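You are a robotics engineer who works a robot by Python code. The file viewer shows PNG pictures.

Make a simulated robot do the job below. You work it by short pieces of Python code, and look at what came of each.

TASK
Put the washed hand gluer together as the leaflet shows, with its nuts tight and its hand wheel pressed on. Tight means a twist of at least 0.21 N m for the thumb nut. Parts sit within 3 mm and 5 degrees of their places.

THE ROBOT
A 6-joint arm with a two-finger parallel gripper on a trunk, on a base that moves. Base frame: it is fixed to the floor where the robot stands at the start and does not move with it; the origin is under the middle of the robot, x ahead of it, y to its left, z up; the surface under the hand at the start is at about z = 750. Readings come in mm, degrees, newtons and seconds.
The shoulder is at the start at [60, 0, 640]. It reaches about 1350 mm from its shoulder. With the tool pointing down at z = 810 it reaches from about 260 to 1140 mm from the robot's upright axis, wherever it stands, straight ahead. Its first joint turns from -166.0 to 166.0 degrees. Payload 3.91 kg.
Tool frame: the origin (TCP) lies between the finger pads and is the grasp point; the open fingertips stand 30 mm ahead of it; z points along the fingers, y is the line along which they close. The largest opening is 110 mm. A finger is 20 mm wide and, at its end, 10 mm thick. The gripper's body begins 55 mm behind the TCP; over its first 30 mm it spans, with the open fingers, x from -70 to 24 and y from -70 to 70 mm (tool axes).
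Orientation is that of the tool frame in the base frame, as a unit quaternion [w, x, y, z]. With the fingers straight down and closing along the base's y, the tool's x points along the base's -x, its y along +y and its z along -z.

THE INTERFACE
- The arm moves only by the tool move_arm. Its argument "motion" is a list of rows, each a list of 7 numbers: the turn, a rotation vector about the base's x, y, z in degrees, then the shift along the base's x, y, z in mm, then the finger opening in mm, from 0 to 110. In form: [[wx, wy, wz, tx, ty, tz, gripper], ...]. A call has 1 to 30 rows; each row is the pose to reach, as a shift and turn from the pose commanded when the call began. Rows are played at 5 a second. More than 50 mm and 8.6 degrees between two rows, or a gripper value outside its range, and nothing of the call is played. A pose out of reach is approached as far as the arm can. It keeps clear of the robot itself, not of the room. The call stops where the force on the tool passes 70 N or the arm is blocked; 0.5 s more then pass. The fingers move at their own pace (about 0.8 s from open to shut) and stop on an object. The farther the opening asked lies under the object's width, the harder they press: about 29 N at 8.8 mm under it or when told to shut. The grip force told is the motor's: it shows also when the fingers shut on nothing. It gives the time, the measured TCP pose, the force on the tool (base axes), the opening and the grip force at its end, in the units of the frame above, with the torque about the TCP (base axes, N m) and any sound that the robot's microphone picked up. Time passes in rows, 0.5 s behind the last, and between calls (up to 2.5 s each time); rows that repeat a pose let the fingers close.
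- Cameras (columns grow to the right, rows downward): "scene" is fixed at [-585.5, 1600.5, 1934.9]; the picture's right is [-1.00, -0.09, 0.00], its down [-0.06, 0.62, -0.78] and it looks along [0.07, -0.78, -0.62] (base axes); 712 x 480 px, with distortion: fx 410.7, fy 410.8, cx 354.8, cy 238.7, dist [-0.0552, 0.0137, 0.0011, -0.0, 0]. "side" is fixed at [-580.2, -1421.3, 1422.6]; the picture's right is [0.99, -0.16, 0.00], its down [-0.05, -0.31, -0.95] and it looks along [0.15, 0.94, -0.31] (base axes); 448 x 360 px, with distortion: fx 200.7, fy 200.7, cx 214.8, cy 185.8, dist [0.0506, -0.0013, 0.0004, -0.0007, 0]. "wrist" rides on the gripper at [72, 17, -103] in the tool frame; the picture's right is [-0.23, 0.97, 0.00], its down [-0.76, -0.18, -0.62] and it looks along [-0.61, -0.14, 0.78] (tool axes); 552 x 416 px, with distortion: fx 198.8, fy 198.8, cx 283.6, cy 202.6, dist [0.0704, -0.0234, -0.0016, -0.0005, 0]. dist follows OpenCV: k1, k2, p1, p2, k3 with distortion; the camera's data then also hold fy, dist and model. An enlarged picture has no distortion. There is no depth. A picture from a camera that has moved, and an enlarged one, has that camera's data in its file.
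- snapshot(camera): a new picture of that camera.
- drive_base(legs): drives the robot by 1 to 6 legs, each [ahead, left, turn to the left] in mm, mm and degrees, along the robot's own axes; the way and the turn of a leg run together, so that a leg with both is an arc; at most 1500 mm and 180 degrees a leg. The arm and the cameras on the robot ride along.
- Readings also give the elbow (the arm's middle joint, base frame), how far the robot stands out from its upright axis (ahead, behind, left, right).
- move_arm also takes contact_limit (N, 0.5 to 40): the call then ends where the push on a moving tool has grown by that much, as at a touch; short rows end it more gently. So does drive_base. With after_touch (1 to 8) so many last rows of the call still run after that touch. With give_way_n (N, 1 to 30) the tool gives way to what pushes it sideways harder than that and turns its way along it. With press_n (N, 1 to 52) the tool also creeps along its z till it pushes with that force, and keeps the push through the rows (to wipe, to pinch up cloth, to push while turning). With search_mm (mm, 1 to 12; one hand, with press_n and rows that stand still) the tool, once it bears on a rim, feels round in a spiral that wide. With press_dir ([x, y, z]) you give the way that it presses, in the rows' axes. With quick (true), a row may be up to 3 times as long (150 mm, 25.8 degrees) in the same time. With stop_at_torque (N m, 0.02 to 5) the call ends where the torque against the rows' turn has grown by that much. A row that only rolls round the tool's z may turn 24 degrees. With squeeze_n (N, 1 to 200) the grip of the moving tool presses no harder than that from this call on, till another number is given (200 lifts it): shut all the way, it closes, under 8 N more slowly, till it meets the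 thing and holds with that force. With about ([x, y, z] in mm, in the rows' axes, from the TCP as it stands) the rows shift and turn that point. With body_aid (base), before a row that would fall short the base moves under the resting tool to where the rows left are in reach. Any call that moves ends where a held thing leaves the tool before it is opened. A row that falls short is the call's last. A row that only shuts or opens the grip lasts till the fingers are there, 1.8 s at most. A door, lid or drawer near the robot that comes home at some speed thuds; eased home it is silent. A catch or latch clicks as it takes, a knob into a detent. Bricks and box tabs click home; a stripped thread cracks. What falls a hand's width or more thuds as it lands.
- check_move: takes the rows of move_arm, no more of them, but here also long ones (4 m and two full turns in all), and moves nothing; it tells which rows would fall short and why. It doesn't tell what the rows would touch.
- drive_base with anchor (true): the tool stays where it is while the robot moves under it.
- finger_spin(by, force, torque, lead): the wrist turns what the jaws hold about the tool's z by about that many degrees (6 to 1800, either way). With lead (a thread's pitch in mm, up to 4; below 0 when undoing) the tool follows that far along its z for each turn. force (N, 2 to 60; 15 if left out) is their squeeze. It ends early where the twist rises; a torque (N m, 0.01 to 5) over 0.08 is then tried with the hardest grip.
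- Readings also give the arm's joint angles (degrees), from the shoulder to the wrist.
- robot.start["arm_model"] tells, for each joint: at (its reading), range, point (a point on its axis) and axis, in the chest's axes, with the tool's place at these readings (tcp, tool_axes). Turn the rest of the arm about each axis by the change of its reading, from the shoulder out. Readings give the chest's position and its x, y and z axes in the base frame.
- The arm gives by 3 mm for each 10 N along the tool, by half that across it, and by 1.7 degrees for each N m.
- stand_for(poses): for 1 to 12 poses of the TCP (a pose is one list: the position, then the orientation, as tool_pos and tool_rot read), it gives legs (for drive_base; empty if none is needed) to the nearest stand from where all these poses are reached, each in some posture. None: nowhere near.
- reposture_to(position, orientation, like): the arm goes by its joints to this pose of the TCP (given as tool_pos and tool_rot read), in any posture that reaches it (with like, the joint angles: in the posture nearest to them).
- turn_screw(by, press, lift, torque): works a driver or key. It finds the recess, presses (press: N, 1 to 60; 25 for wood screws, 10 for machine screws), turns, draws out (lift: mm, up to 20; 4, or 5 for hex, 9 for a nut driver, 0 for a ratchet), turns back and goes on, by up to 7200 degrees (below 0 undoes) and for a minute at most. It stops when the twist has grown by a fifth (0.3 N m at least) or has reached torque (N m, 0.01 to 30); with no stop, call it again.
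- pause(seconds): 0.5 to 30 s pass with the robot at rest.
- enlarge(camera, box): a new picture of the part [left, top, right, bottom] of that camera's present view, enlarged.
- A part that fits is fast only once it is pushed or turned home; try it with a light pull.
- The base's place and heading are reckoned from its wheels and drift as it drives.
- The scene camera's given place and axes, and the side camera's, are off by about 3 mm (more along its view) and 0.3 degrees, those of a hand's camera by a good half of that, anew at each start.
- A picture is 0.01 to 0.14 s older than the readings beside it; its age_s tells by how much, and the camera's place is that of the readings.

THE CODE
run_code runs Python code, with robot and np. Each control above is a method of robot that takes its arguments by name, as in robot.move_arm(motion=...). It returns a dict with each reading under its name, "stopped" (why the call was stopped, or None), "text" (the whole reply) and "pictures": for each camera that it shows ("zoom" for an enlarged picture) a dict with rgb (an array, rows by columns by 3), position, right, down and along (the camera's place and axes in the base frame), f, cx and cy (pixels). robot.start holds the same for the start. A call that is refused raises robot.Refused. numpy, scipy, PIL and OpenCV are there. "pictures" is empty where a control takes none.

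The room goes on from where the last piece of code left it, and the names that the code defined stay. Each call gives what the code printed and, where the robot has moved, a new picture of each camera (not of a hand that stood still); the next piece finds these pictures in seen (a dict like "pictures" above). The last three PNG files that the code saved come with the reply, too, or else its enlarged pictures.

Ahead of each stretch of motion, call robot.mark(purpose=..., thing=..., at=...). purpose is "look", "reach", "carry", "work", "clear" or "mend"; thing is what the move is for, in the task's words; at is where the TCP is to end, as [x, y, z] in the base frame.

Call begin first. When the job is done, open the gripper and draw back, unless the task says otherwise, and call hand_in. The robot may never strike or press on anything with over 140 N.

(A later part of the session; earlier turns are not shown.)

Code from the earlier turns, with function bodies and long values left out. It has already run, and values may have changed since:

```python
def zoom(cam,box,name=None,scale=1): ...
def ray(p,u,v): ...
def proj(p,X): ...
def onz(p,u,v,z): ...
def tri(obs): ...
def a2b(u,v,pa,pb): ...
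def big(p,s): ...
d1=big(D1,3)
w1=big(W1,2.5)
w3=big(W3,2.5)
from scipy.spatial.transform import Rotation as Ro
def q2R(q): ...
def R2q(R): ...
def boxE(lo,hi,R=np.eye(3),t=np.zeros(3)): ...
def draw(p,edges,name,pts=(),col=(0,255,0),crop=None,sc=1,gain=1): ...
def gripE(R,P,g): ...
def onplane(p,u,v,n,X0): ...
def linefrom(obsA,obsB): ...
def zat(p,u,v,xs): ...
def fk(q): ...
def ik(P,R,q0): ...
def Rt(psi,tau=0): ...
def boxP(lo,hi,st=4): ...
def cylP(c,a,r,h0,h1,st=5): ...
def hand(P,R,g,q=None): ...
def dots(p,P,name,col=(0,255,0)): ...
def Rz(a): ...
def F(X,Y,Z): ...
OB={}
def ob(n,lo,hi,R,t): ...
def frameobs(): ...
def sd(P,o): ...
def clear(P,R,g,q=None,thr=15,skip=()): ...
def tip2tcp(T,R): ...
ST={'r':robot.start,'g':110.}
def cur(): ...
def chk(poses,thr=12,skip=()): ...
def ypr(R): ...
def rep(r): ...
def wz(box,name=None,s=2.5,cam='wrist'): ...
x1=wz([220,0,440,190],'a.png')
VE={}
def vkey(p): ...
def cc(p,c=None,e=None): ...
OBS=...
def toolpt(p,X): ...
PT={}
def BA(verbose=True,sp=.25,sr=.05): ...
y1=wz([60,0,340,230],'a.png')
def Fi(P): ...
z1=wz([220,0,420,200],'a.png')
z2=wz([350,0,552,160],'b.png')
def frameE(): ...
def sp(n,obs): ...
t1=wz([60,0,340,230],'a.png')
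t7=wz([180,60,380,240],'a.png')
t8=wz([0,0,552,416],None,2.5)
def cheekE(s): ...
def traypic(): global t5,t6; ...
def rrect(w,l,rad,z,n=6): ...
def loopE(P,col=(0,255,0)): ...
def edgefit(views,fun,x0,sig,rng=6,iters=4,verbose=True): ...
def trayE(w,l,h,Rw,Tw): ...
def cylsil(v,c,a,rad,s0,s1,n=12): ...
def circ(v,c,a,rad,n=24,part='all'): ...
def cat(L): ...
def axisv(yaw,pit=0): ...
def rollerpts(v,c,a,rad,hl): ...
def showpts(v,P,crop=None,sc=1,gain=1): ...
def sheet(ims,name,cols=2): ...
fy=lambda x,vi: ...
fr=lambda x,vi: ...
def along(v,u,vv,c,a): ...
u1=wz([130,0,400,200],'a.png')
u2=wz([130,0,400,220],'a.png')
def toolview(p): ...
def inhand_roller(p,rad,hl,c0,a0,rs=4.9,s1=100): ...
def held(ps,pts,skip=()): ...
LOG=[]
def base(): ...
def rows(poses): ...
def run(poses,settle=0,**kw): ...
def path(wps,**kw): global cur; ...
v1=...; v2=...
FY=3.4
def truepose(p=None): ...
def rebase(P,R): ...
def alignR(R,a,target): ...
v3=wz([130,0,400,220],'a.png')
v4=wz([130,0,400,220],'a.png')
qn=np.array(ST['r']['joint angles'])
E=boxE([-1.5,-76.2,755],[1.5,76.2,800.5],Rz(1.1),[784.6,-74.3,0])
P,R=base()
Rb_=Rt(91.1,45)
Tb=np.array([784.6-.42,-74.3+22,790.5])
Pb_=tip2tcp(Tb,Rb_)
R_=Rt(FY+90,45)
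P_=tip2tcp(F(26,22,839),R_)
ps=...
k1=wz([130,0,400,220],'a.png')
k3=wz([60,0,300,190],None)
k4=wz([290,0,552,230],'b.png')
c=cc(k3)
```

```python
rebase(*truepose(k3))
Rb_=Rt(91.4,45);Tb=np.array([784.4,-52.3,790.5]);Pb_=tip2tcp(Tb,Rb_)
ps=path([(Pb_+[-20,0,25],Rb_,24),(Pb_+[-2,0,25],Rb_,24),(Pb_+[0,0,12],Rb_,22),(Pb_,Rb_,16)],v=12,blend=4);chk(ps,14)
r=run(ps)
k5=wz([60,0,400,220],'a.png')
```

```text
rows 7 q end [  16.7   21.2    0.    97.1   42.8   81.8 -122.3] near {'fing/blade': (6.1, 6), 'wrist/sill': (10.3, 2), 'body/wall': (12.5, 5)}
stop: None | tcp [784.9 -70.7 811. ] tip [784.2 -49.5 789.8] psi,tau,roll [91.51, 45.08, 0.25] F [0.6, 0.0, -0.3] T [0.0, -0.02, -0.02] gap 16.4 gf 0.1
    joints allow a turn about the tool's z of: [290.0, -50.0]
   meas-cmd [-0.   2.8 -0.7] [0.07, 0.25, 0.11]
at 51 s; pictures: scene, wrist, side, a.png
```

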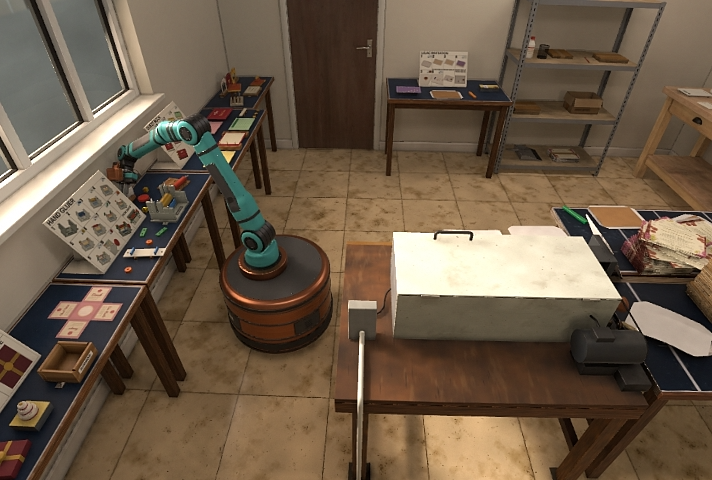

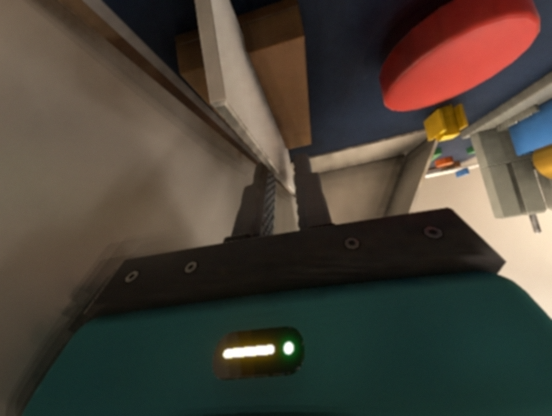

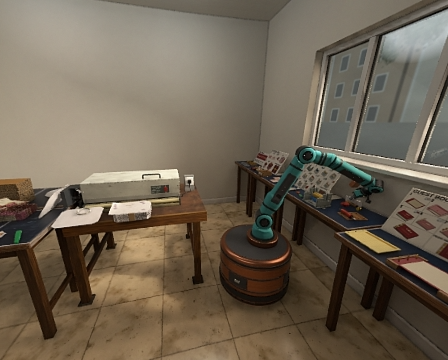

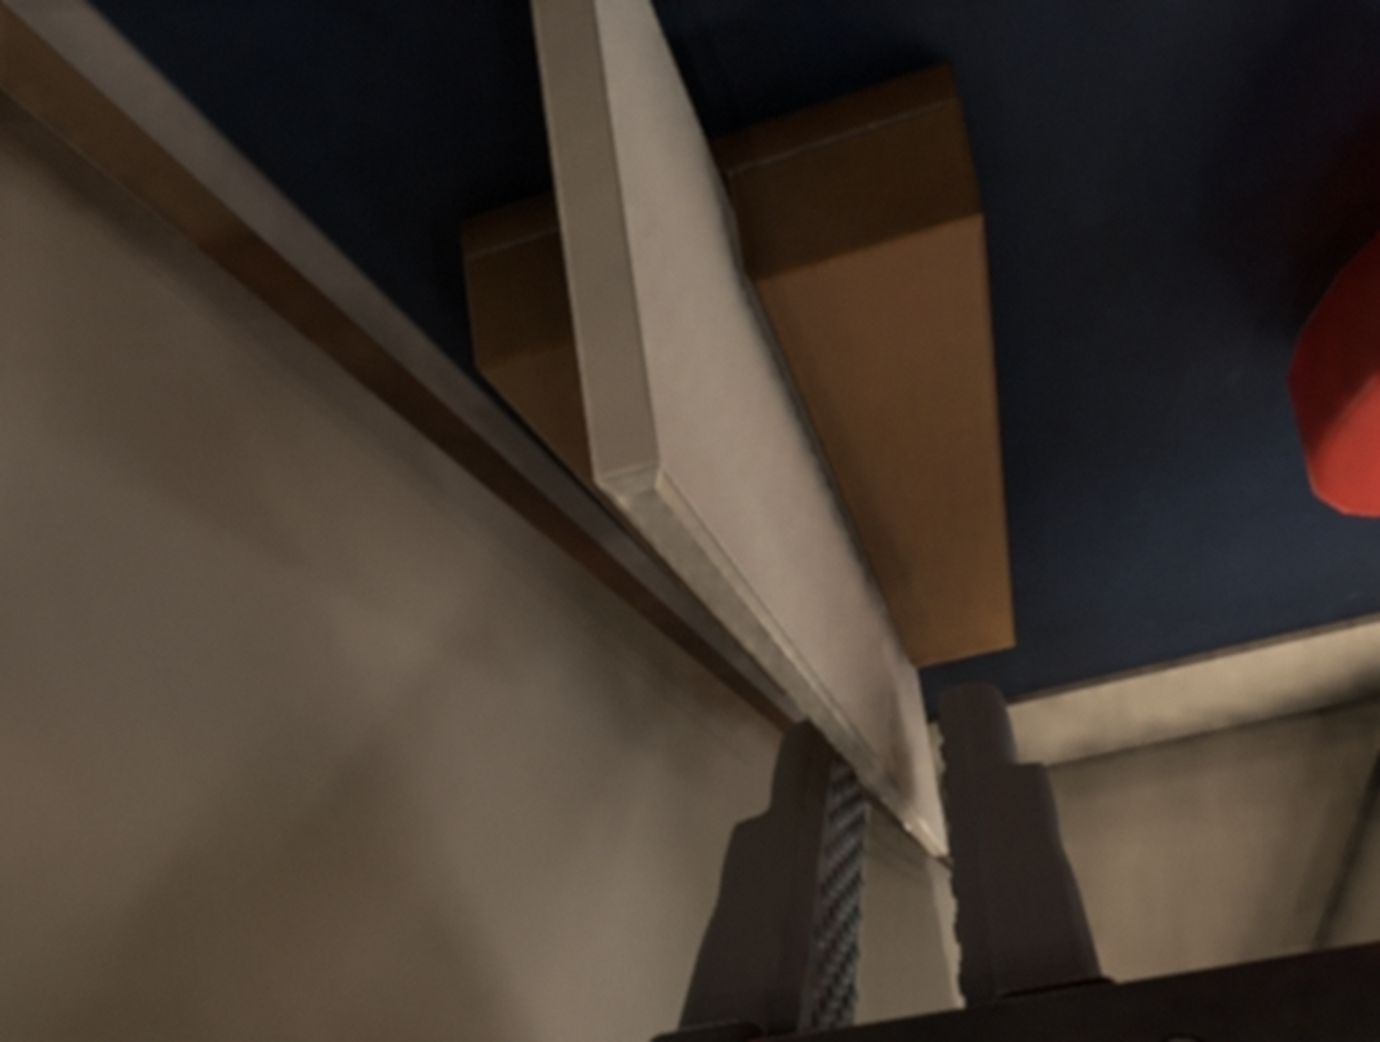

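```python
P,R=base()
r=run([(P,R,0)])
k6=wz([130,0,400,220],'a.png')
```

```text
stop: None | tcp [786.7 -71.4 810.9] tip [786.  -50.1 789.8] psi,tau,roll [91.58, 45.26, 0.22] F [0.2, -0.7, 1.5] T [0.0, 0.0, -0.02] gap 3.4 gf 28.8
    mean force: [0.1, 0.36, 0.61] / joints allow a turn about the tool's z of: [290.0, -50.0]
   meas-cmd [ 1.8  2.1 -0.8] [0.26, 0.22, 0.18]
at 51 s; pictures: scene, wrist, side, a.png
```

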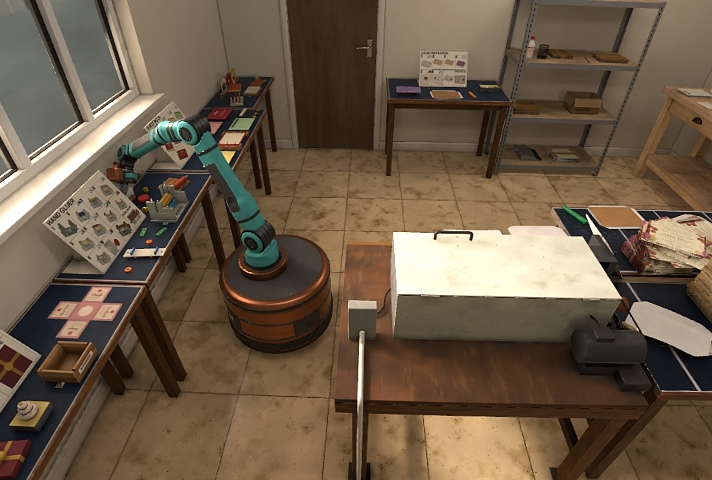

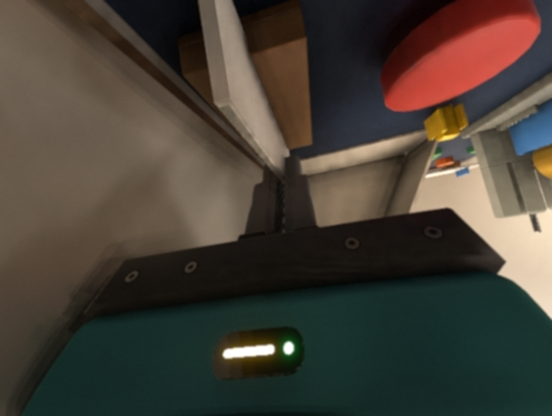

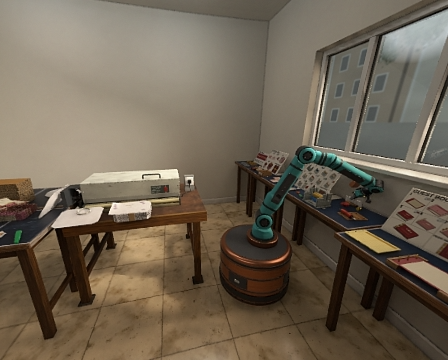

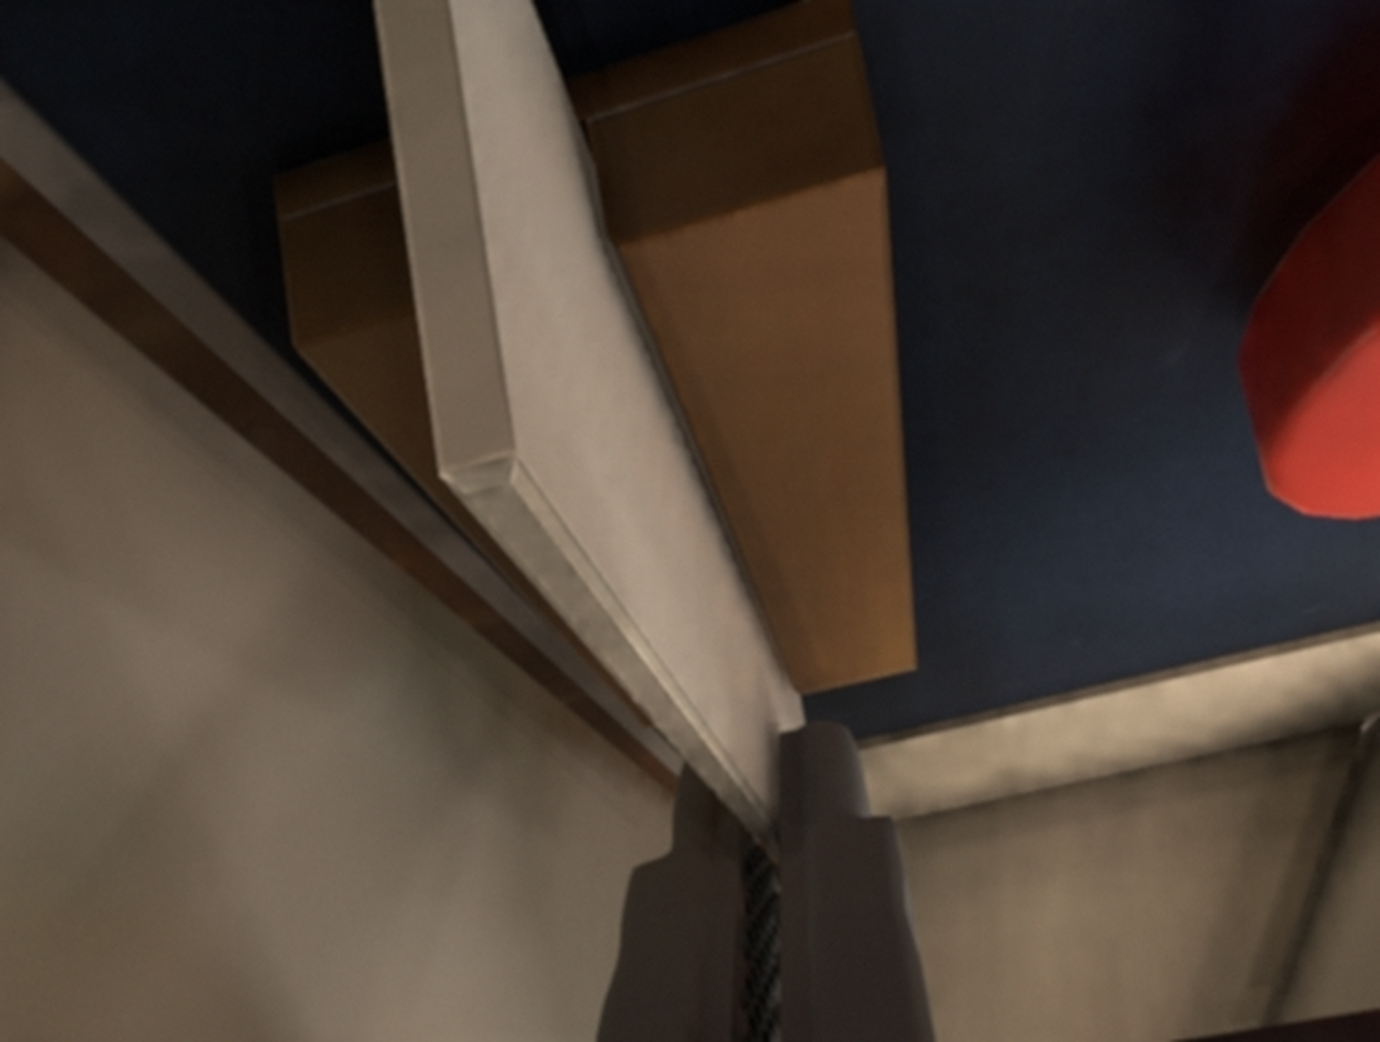

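```python
def bladeinhand(p,back,front):
    v=toolview(p)
    B=[onplane(v,u,w,[0,1,0],[0,-1.9,0]) for u,w in back];Fr=[onplane(v,u,w,[0,1,0],[0,1.9,0]) for u,w in front]
    return B,Fr
B,Fr=bladeinhand(k6,[(375,3),(441,474),(690,767)],[(454,3),(514,456),(775,838)])
P,R=cur()
print([P+R@b for b in B],[P+R@b for b in Fr])
blT=R.T@(np.array([786.6,-74.3,755.3])-P);blT[1]=0;blR=Rt(90,45.2).T;print(blT)
OB.pop('blade')
rebase(base()[0]+.5*(P-base()[0]),R)
P,R=base()
Rq=Rz(FY)@blR.T;Pq=F(26,0,872)-Rq@blT
ps=path([(P+[0,0,19],R,0),(P+[-50,0,40],R,0),(P+[-150,35,125],Rq,0),(Pq+[20,0,18],Rq,0),(Pq+[0,0,12],Rq,0),(Pq,Rq,0)],v=26,blend=5);chk(ps,14)
blP=boxP([-2,-76.5,0],[2,76.5,46],3)@blR.T+blT;held(ps,blP,('holder','table'))
print([np.round(p[0]-P).tolist() for p in ps[:4]])
```

```text
[array([ 790.7, -151.1,  774. ]), array([ 790.8, -150.7,  800.7]), array([ 789.4, -100.6,  801. ])] [array([ 786.8, -149.8,  773.7]), array([ 786.9, -150.5,  800.6]), array([784.8, -73.3, 803.1])]
[41.5  0.  37.1]
rows 14 q end [  16.5   -4.7    0.   116.8   41.9   87.7 -119.3] near {'body/wall': (11.3, 0), 'wrist/sill': (12.5, 1)}
held near {'wheel': (23.9, 2), 'leaf': (9.1, 6), 'studL': (6.0, 13), 'studR': (6.0, 13), 'cheekL': (9.0, 13), 'cheekR': (9.0, 13)}
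[[-0.0, 0.0, 12.0], [-17.0, 0.0, 26.0], [-40.0, 0.0, 36.0], [-61.0, 4.0, 49.0]]
at 51 s; pictures: none, as the robot has not moved
```

```python
ps=path([(P+[0,0,26],R,0),(P+[-50,0,42],R,0),(P+[-160,8,125],Rq,0),(Pq+[15,0,18],Rq,0),(Pq+[0,0,12],Rq,0),(Pq,Rq,0)],v=26,blend=5)
ps=[(P+[0,0,8],R,0),(P+[0,0,17],R,0),(P+[-6,0,23],R,0)]+[p for p in ps if p[0][0]<P[0]-18]
chk(ps,14);held(ps,blP,('holder','table'));print([np.round(p[0]-P).tolist() for p in ps[:6]])
robot.mark(purpose='carry',thing='doctor blade',at=(F(26,0,804)-Rq@blT).tolist())
r=run(ps)
m1=wz([130,0,400,220],'a.png');m2=wz([295,160,370,220],'b.png',3,'side');m3=wz([120,150,210,230],'c.png',2,'scene')
```

```text
rows 16 q end [  16.5   -4.7    0.   116.8   41.9   87.7 -119.3] near {'body/wall': (11.3, 0), 'wrist/sill': (11.7, 3)}
held near {'wheel': (24.9, 4), 'studL': (6.0, 15), 'studR': (6.0, 15), 'cheekL': (9.0, 15), 'cheekR': (9.0, 15)}
[[0.0, 0.0, 8.0], [0.0, 0.0, 17.0], [-6.0, 0.0, 23.0], [-33.0, 0.0, 37.0], [-55.0, 0.0, 46.0], [-75.0, 2.0, 61.0]]
stop: None | tcp [549.2   0.2 927.9] tip [548.   21.5 906.8] psi,tau,roll [93.5, 45.25, -0.23] F [0.5, -0.5, -0.6] T [0.0, 0.03, -0.03] gap 3.2 gf 29.0
    joints allow a turn about the tool's z of: [290.0, -50.0]
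   meas-cmd [-1.7  3.   0.3] [0.07, -0.23, 0.1]
at 55 s; pictures: scene, wrist, side, a.png, b.png, c.png
```

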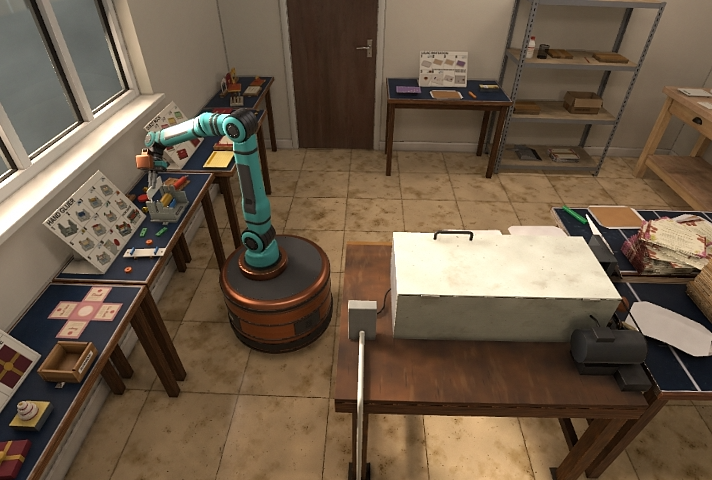

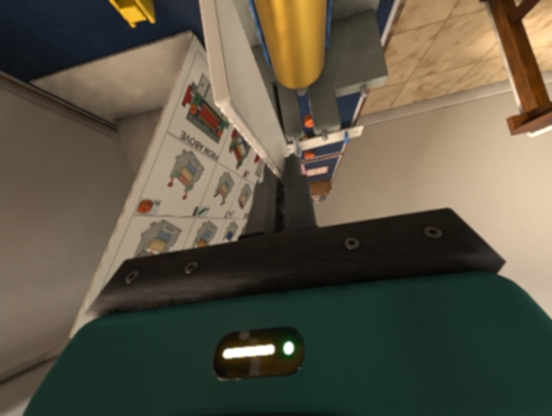

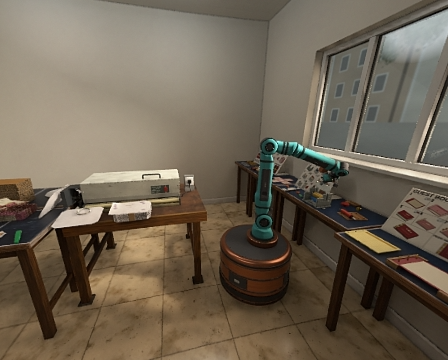

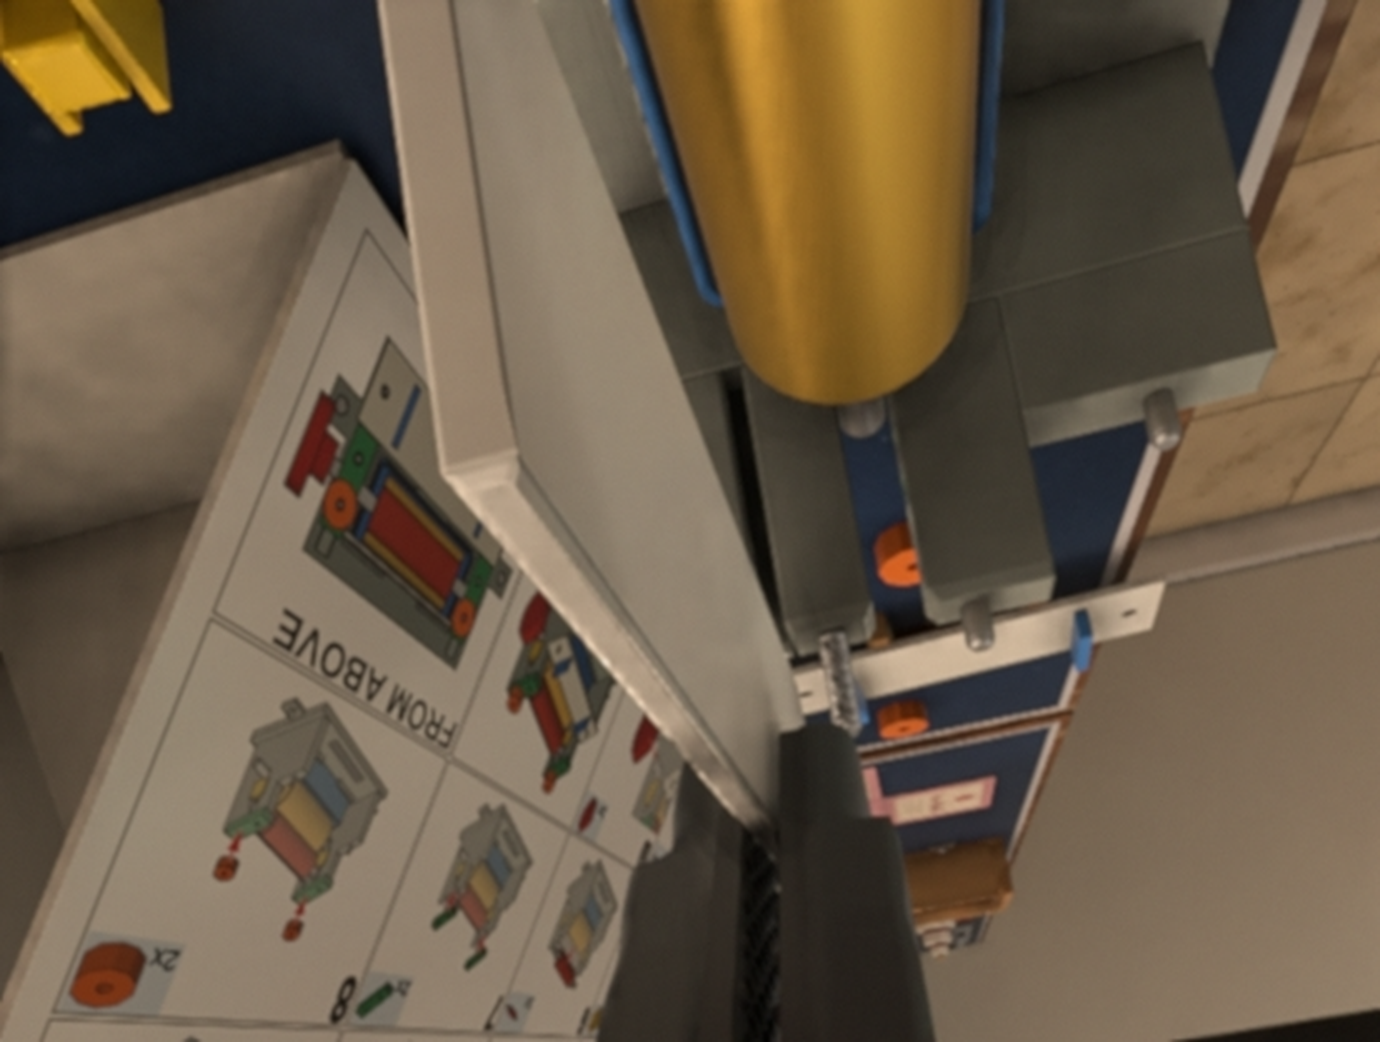

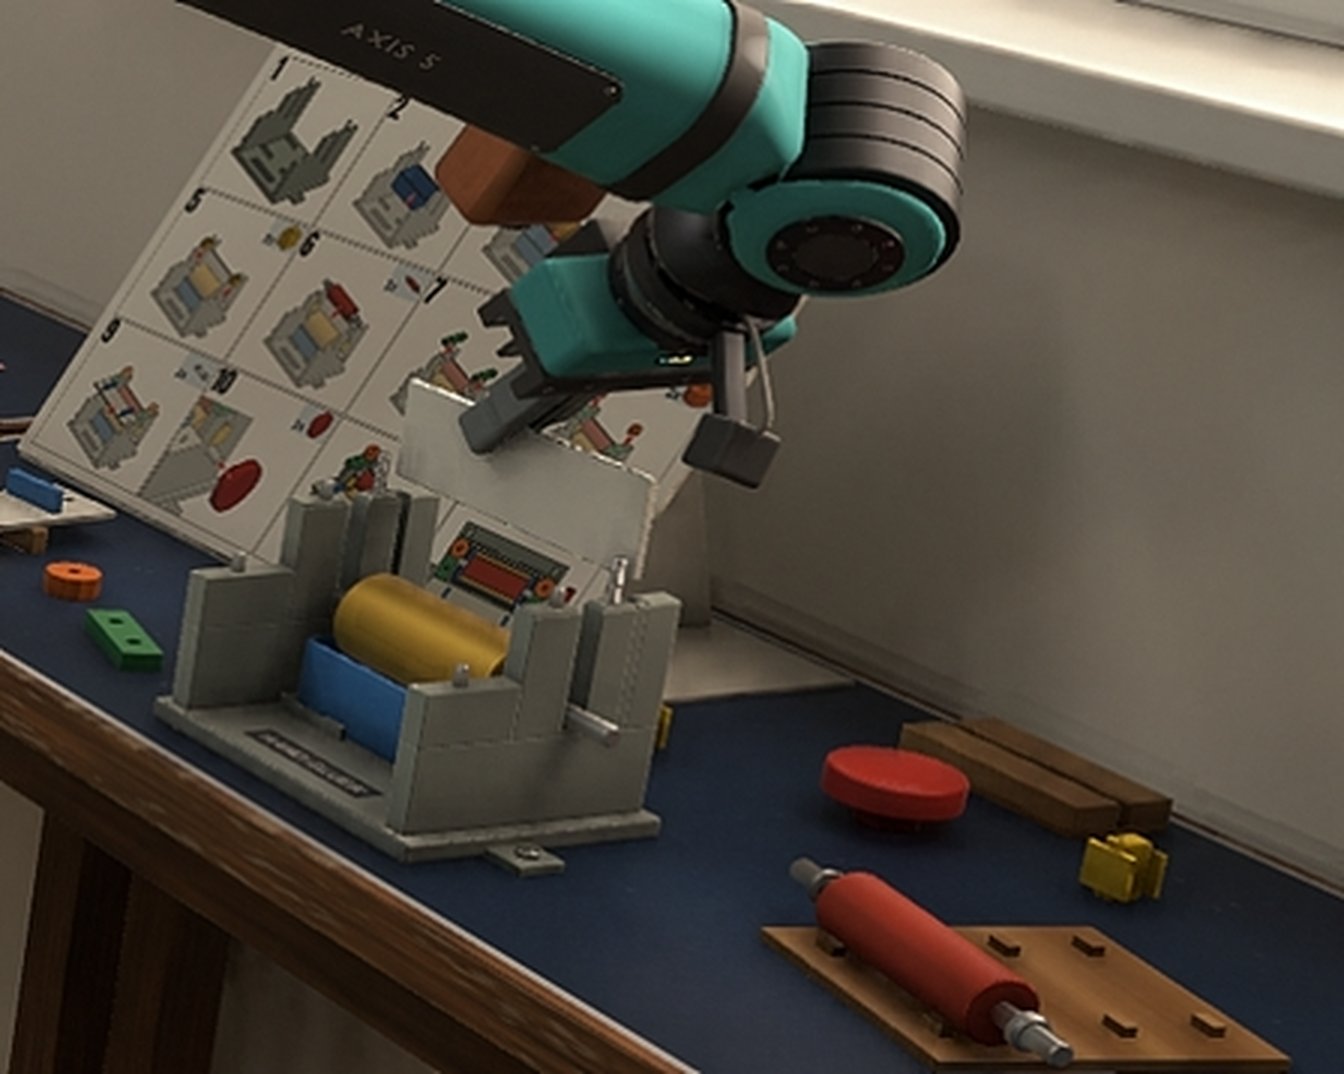

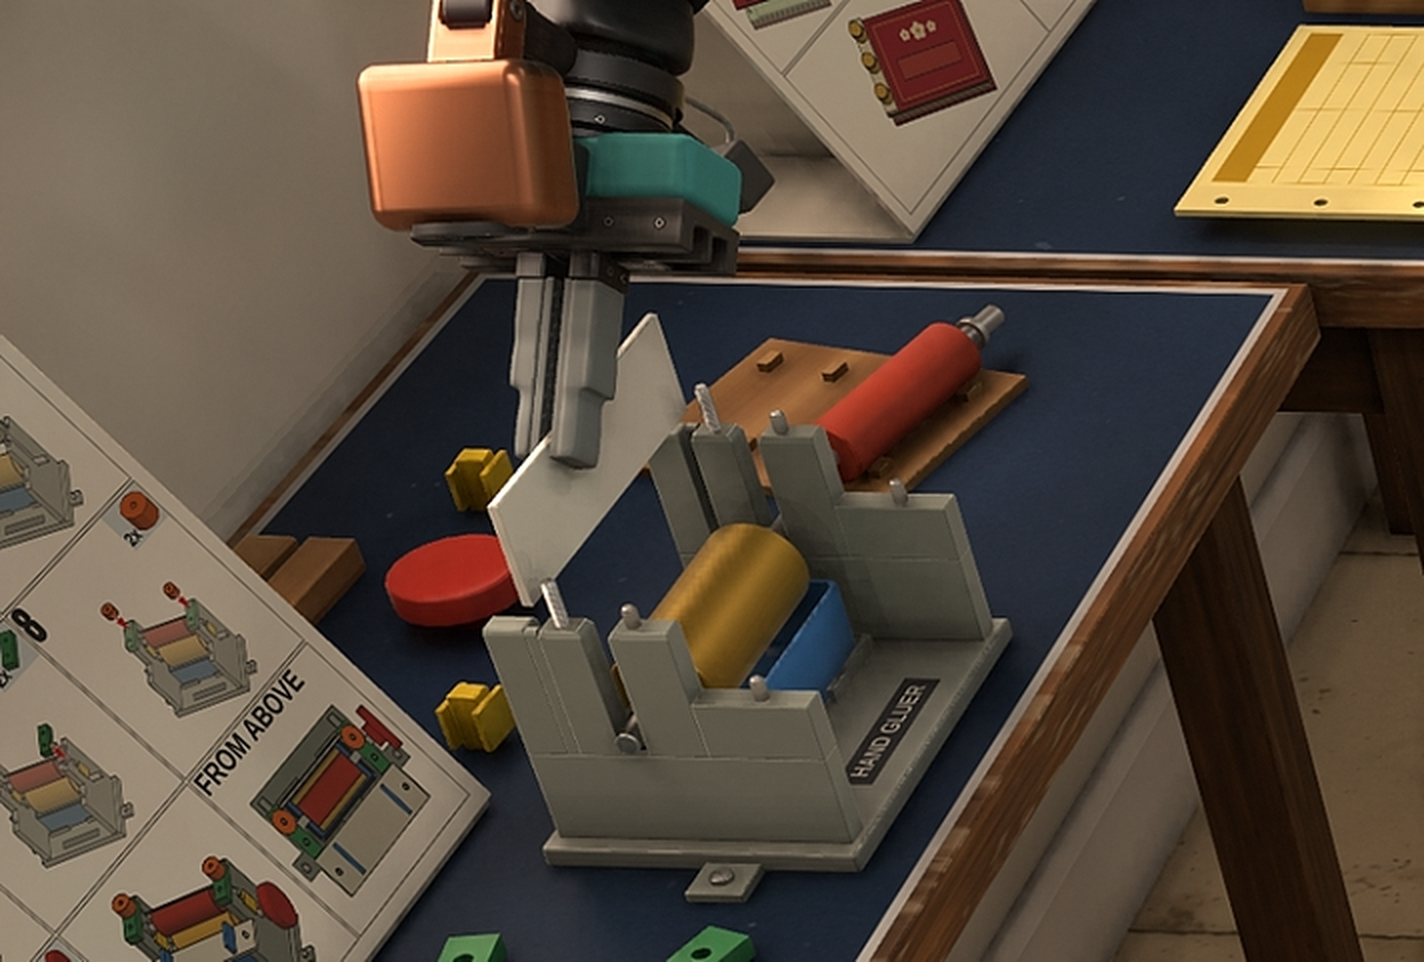

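```python
OBS['Lstud'].append((m1,848,721,3));OBS['Lpin'].append((m1,981,637,3));OBS['Lfeed'].append((m1,1164,437,3));OBS['leafBR'].append((m1,338,141,3))
OBS['Lstud'].append((m3,547,583,2));OBS['Lpin'].append((m3,627,610,2));OBS['Lfeed'].append((m3,756,681,2));OBS['Rstud'].append((m3,701,388,2));OBS['Rpin'].append((m3,777,415,2));OBS['Rfeed'].append((m3,896,483,2))
OBS['LstepF']=[(m1,1276,349,3),(m3,827,691,3),(m2,205,574,4)]
OBS.pop('LstepF')
BA(False,sp=.5,sr=.09)
FO=(PT['Lstud']+PT['Rstud'])/2-Rz(FY)@[14.5,0,0];FO[2]=0;frameobs();print(FO)
for k in ['Lstud','Rstud','Lpin','Rpin','Lfeed','Rfeed']: print(k,PT[k],Fi(PT[k]))
print(VE[vkey(m1)].round(2).tolist())
Pt,Rt_=truepose(m1);print('blade by hand',Fi(Pt+Rt_@blT),Ro.from_matrix(Rz(-FY)@Rt_@blR).as_euler('xyz',degrees=True).round(2).tolist())
for n,o in dict(topL=[(m2,414,380),(m3,493,506)],topR=[(m2,655,478),(m3,650,314)],botL=[(m2,399,473),(m3,529,605)]).items():
    X,e=tri([(cc(a),b,c) for a,b,c in o]);print(n,Fi(X),e)
c=cc(m1);print('groove',[Fi(onplane(c,u,v,Rz(FY)[:,1],F(0,70,0))) for u,v in [(722,372),(745,367),(790,640),(838,408),(888,398),(872,615),(925,600)]])
E=boxE([-2,-76.5,0],[2,76.5,45.5],Rt_@blR,Pt+Rt_@blT)
Eg=[]
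for s in (1,-1): Eg+=[(a,b,(255,255,0)) for a,b in boxE([23.5,s*70,804],[28.5,s*78,862.5],Rz(FY),FO)]
sheet([draw(cc(m2),E+Eg,None,crop=(370,360,700,650),sc=2.6),draw(cc(m3),E+Eg,None,crop=(460,290,760,680),sc=2.2)],'a.png')
draw(cc(m1),E+Eg,'b.png')
sheet([draw(cc(t1),Eg,None,crop=(300,300,900,800),sc=1.3),draw(cc(v4),Eg,None,crop=(0,400,500,800),sc=1.5),draw(cc(v3),Eg,None,crop=(150,150,500,500),sc=1.9),draw(cc(v1),Eg,None,crop=(200,0,550,350),sc=1.9)],'c.png')
```

```text
cost 69.6 table 750.21 {'wrist': [-0.71, -0.47, 1.84, 0.08, 0.01, 0.04], 'scene': [-0.45, 4.2, 0.06, 0.11, -0.02, -0.17], 'side': [0.23, -0.99, 2.47, 0.01, 0.06, 0.01]} sig wrist [0.19, 0.64, 0.48, 0.09, 0.08, 0.05]
[525.8  -7.5   0. ]
Lstud [535.8  69.2 881.5] [ 14.5  76.  881.5]
Rstud [544.8 -82.6 881.8] [ 14.5 -76.  881.8]
Lpin [506.3  68.4 869.3] [-15.   77.  869.3]
Rpin [515.9 -84.5 869.4] [-14.5 -76.3 869.4]
Lfeed [464.3  65.2 836.7] [-57.1  76.2 836.7]
Rfeed [473.5 -86.6 836.2] [-56.9 -75.8 836.2]
[-0.62, -0.07, 0.15, -0.01, 0.07, 0.01]
blade by hand [ 23.3   3.4 872.4] [0.05, -0.16, 0.11]
topL [ 24.5  77.2 917.6] [0.01, 0.01]
topR [ 25.4 -75.  917.9] [0.27, 0.27]
botL [ 24.8  77.1 871. ] [0.12, 0.12]
groove [array([ 27.1,  70. , 803.3]), array([ 22.2,  70. , 803.6]), array([ 22.6,  70. , 863.8]), array([  5. ,  70. , 817.8]), array([ -5.2,  70. , 818.4]), array([  5.8,  70. , 862.6]), array([ -4.9,  70. , 862. ])]
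at 55 s; pictures: a.png, b.png, c.png
```

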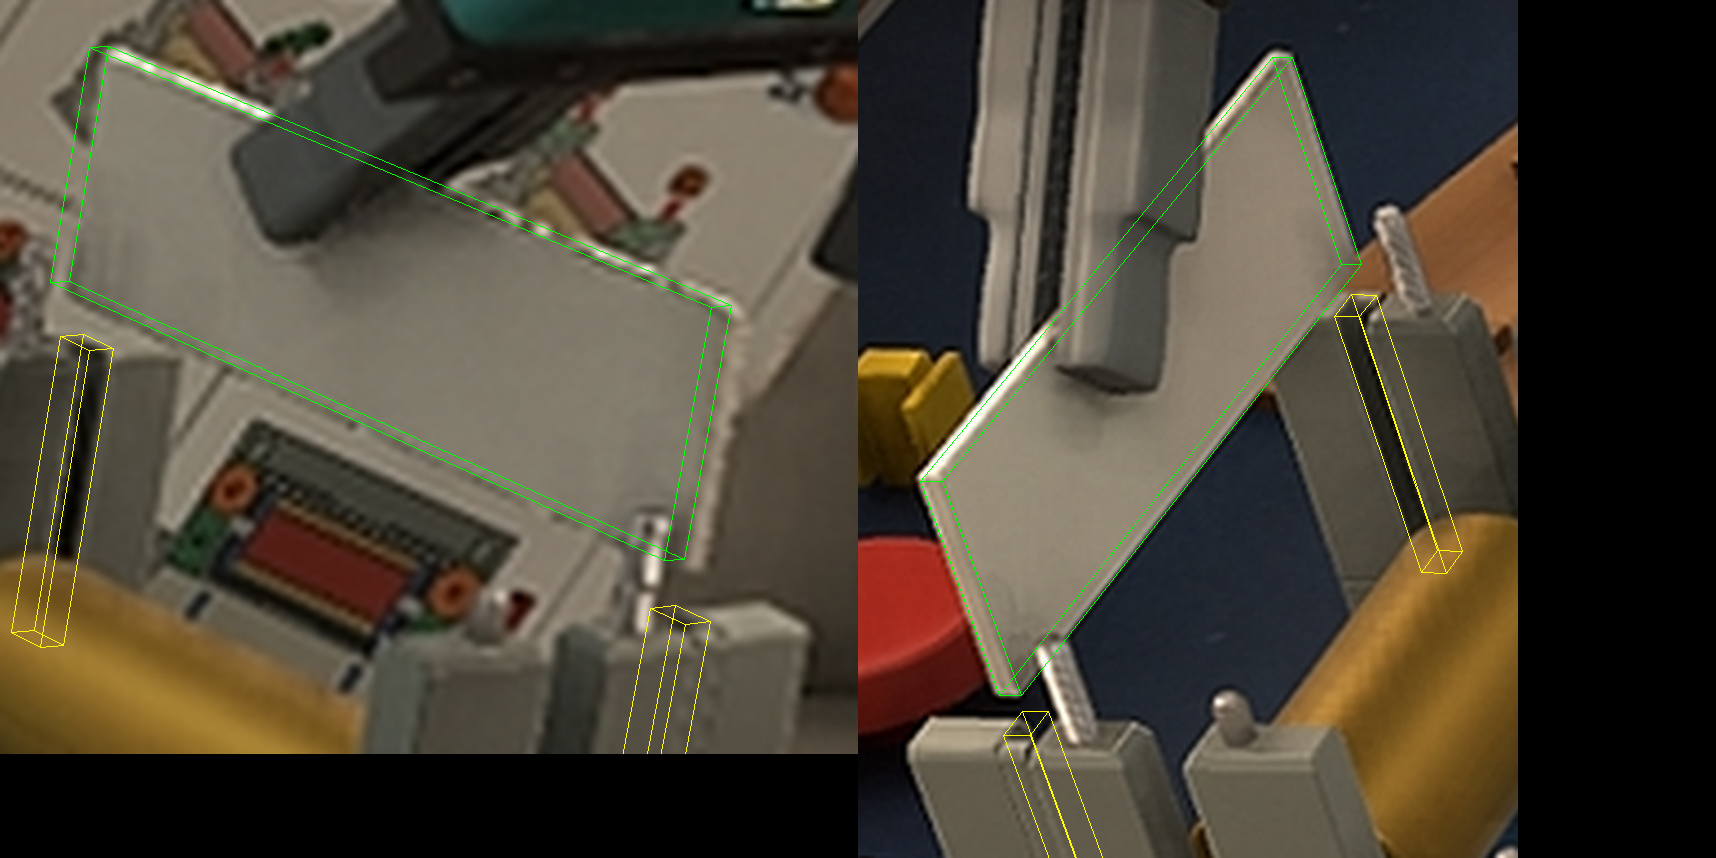

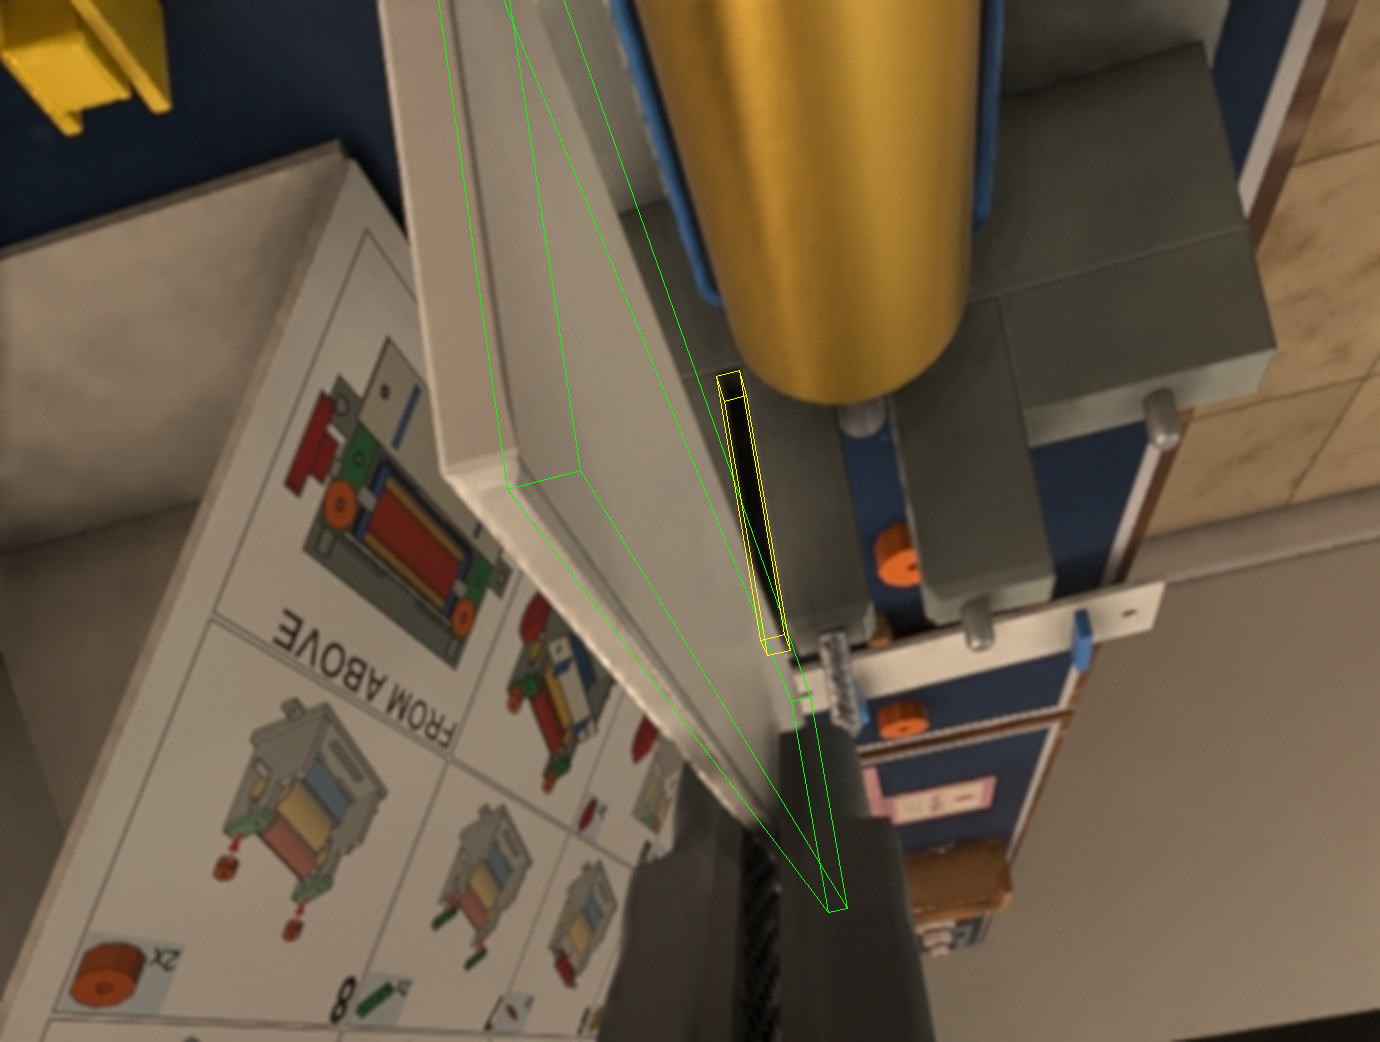

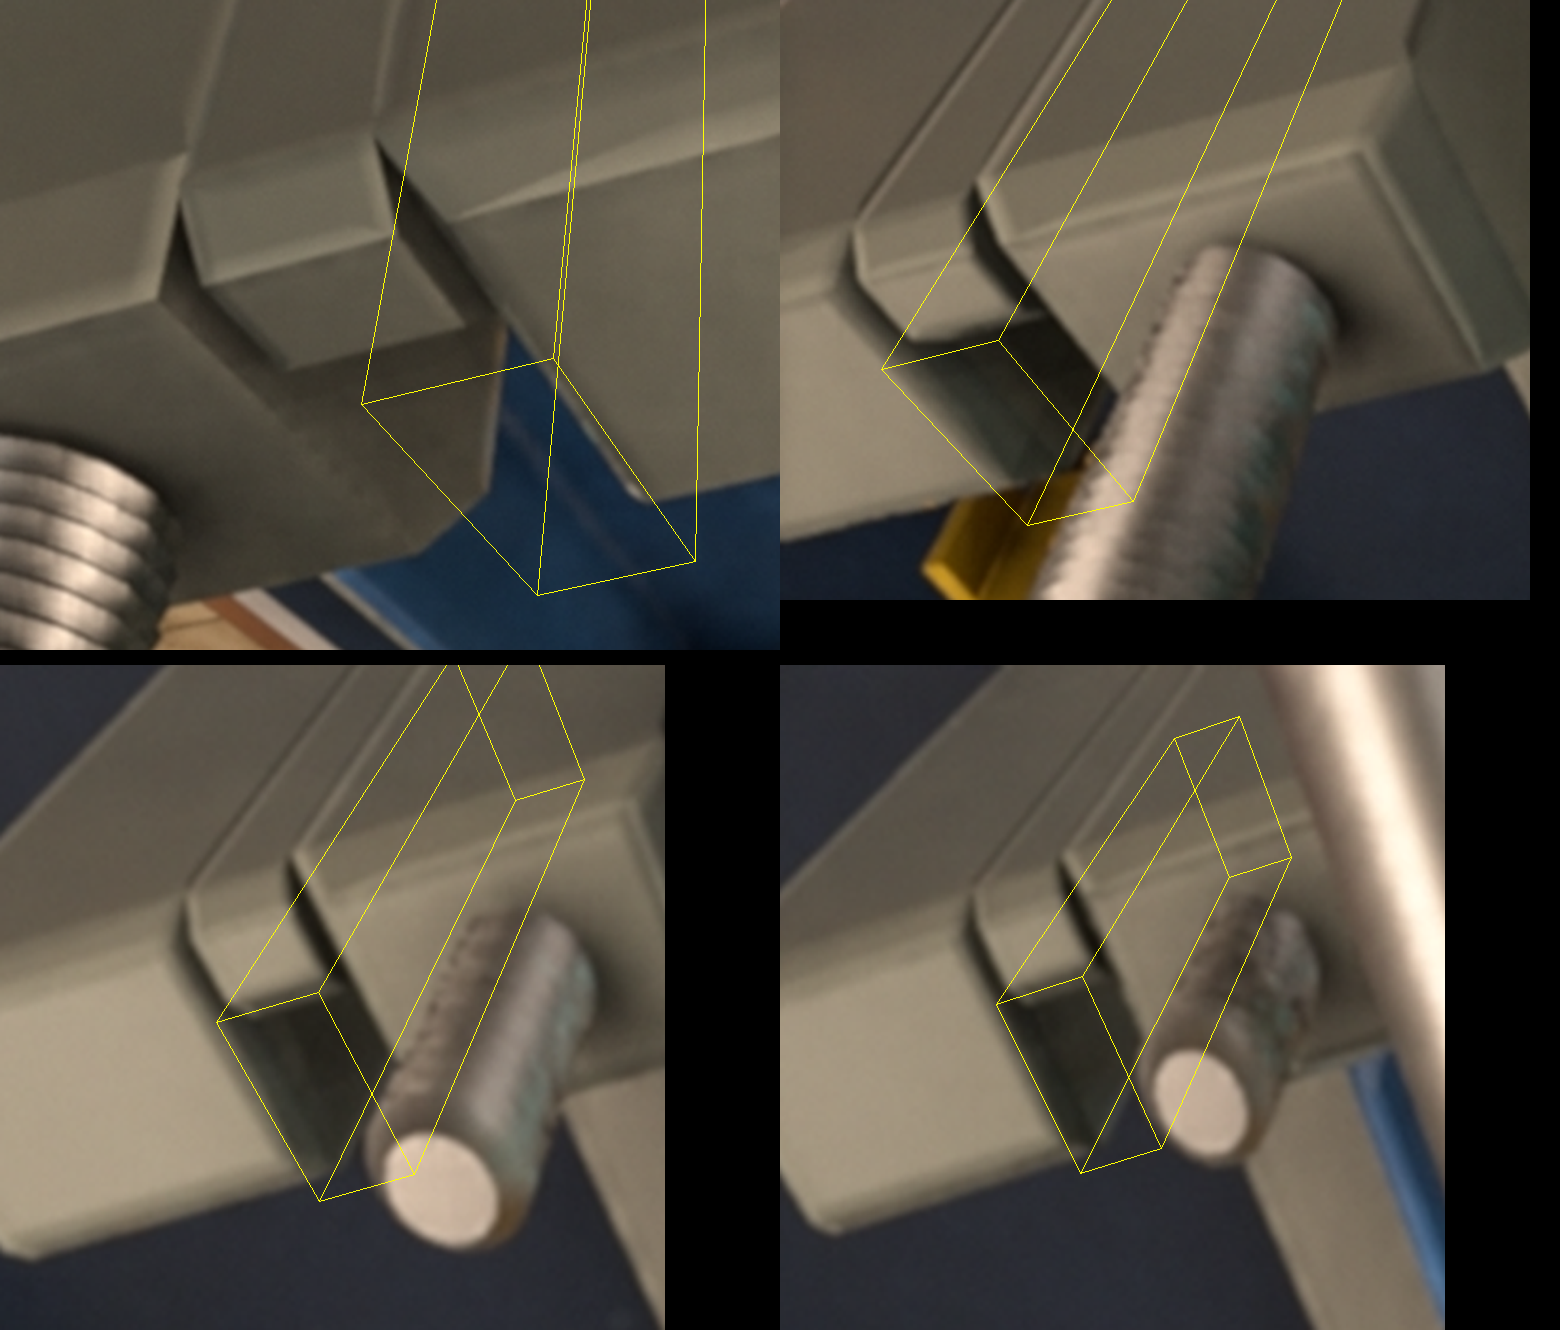

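```python
for n,p in dict(w1=w1,x1=x1,y1=y1,z1=z1,t1=t1,t8=t8,u1=u1,u2=u2,v1=v1,v3=v3,v4=v4,k3=k3,k5=k5,k6=k6,m1=m1).items():
    T,R=p['tool'];print(n,(R.T@(p['position']-T)).round(2).tolist(),(R.T@p['along']).round(4).tolist(),p['age_s'])
print(B,Fr);print(blT+blR@[2,-76.5,45.5],blT+blR@[-2,-76.5,45.5])
print(proj(toolview(m1),blT+blR@[2,-76.5,45.5]),proj(toolview(k6),blT+blR@[2,-76.5,45.5]))
```

```text
w1 [73.2, 17.9, -102.4] [-0.6063, -0.1414, 0.7826] 0.018
x1 [73.13, 17.33, -103.94] [-0.6072, -0.1401, 0.7821] 0.019
y1 [71.43, 17.2, -103.72] [-0.6075, -0.1416, 0.7816] 0.029
z1 [71.44, 16.62, -104.44] [-0.607, -0.1426, 0.7818] 0.047
t1 [72.4, 16.45, -103.58] [-0.6066, -0.1401, 0.7827] 0.047
t8 [72.16, 14.74, -103.9] [-0.6055, -0.1394, 0.7835] 0.038
u1 [72.19, 14.83, -103.57] [-0.6055, -0.142, 0.783] 0.033
u2 [72.56, 17.26, -104.24] [-0.6081, -0.1414, 0.7812] 0.034
v1 [72.39, 17.31, -103.94] [-0.6077, -0.1413, 0.7816] 0.018
v3 [72.66, 16.9, -102.66] [-0.6066, -0.1433, 0.782] 0.035
v4 [73.12, 16.57, -102.5] [-0.6065, -0.1402, 0.7826] 0.019
k3 [71.74, 17.54, -103.01] [-0.6066, -0.1401, 0.7826] 0.036
k5 [71.68, 16.88, -104.35] [-0.6085, -0.1398, 0.7811] 0.02
k6 [71.24, 17.93, -104.47] [-0.6062, -0.1427, 0.7824] 0.037
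m1 [72.89, 15.16, -105.73] [-0.6054, -0.1412, 0.7833] 0.021
[array([ 82.4,  -1.9, -30.7]), array([ 63.1,  -1.9, -49.2]), array([ 27.6,  -1.9, -13.8])] [array([ 81.6,   1.9, -29.5]), array([ 63. ,   1.9, -48.9]), array([6.9, 1.9, 4.2])]
[ 63.2  -2.  -49.3] [ 63.2   2.  -49.3]
[507.1 489.8] [437.7 473.4]
at 55 s; pictures: none, as the robot has not moved
```

```python
rr=robot.enlarge(camera='wrist',box=[0,0,552,416]);print([k for k in rr],rr.get('tool_pos'),rr['pictures']['zoom']['position'],m1['position'],ST['r']['pictures']['wrist']['position'],ST['r']['tool_pos'],seen['wrist']['position'])
rr=robot.snapshot(camera='wrist');print(rr.get('tool_pos'),rr['pictures']['wrist']['position'],rr['text'])
AV=dict(w1=w1,x1=x1,y1=y1,z1=z1,t1=t1,t7=t7,t8=t8,u1=u1,u2=u2,v1=v1,v3=v3,v4=v4,k3=k3,k5=k5,k6=k6,m1=m1)
CM=np.array([p['tool'][1].T@(p['position']-p['tool'][0]) for p in AV.values()]);print(CM.mean(0).round(2).tolist(),CM.std(0).round(2).tolist())
RM=Ro.from_matrix([p['tool'][1].T@np.c_[p['right'],p['down'],p['along']] for p in AV.values()]);Rm=RM.mean();print(np.degrees((RM*Rm.inv()).as_rotvec()).std(0).round(3).tolist())
Cm=CM.mean(0);Rm=Rm.as_matrix()
def camtool(p):
    M=np.c_[p['right'],p['down'],p['along']];U,_,Vt=np.linalg.svd(M);R=U@Vt@Rm.T;return np.array(p['position'])-R@Cm,R
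for n,p in AV.items():
    T,R=camtool(p);print(n,T,p['tool'][0],VE.get(vkey(p),np.zeros(6))[:3])
for c_,m_,q_,f_ in LOG: print(c_[0],m_[0],f_)
```

```text
Traceback (most recent call last):
  File "code60", line 2, in <module>
    rr=robot.enlarge(camera='wrist',box=[0,0,552,416]);print([k for k in rr],rr.get('tool_pos'),rr['pictures']['zoom']['position'],m1['position'],ST['r']['pictures']['wrist']['position'],ST['r']['tool_pos'],seen['wrist']['position'])
                                                                                                                                                  ~~~~~~~~~~~~~~~~~~~^^^^^^^^^
KeyError: 'wrist'
at 55 s; pictures: 123_zoom.png
```

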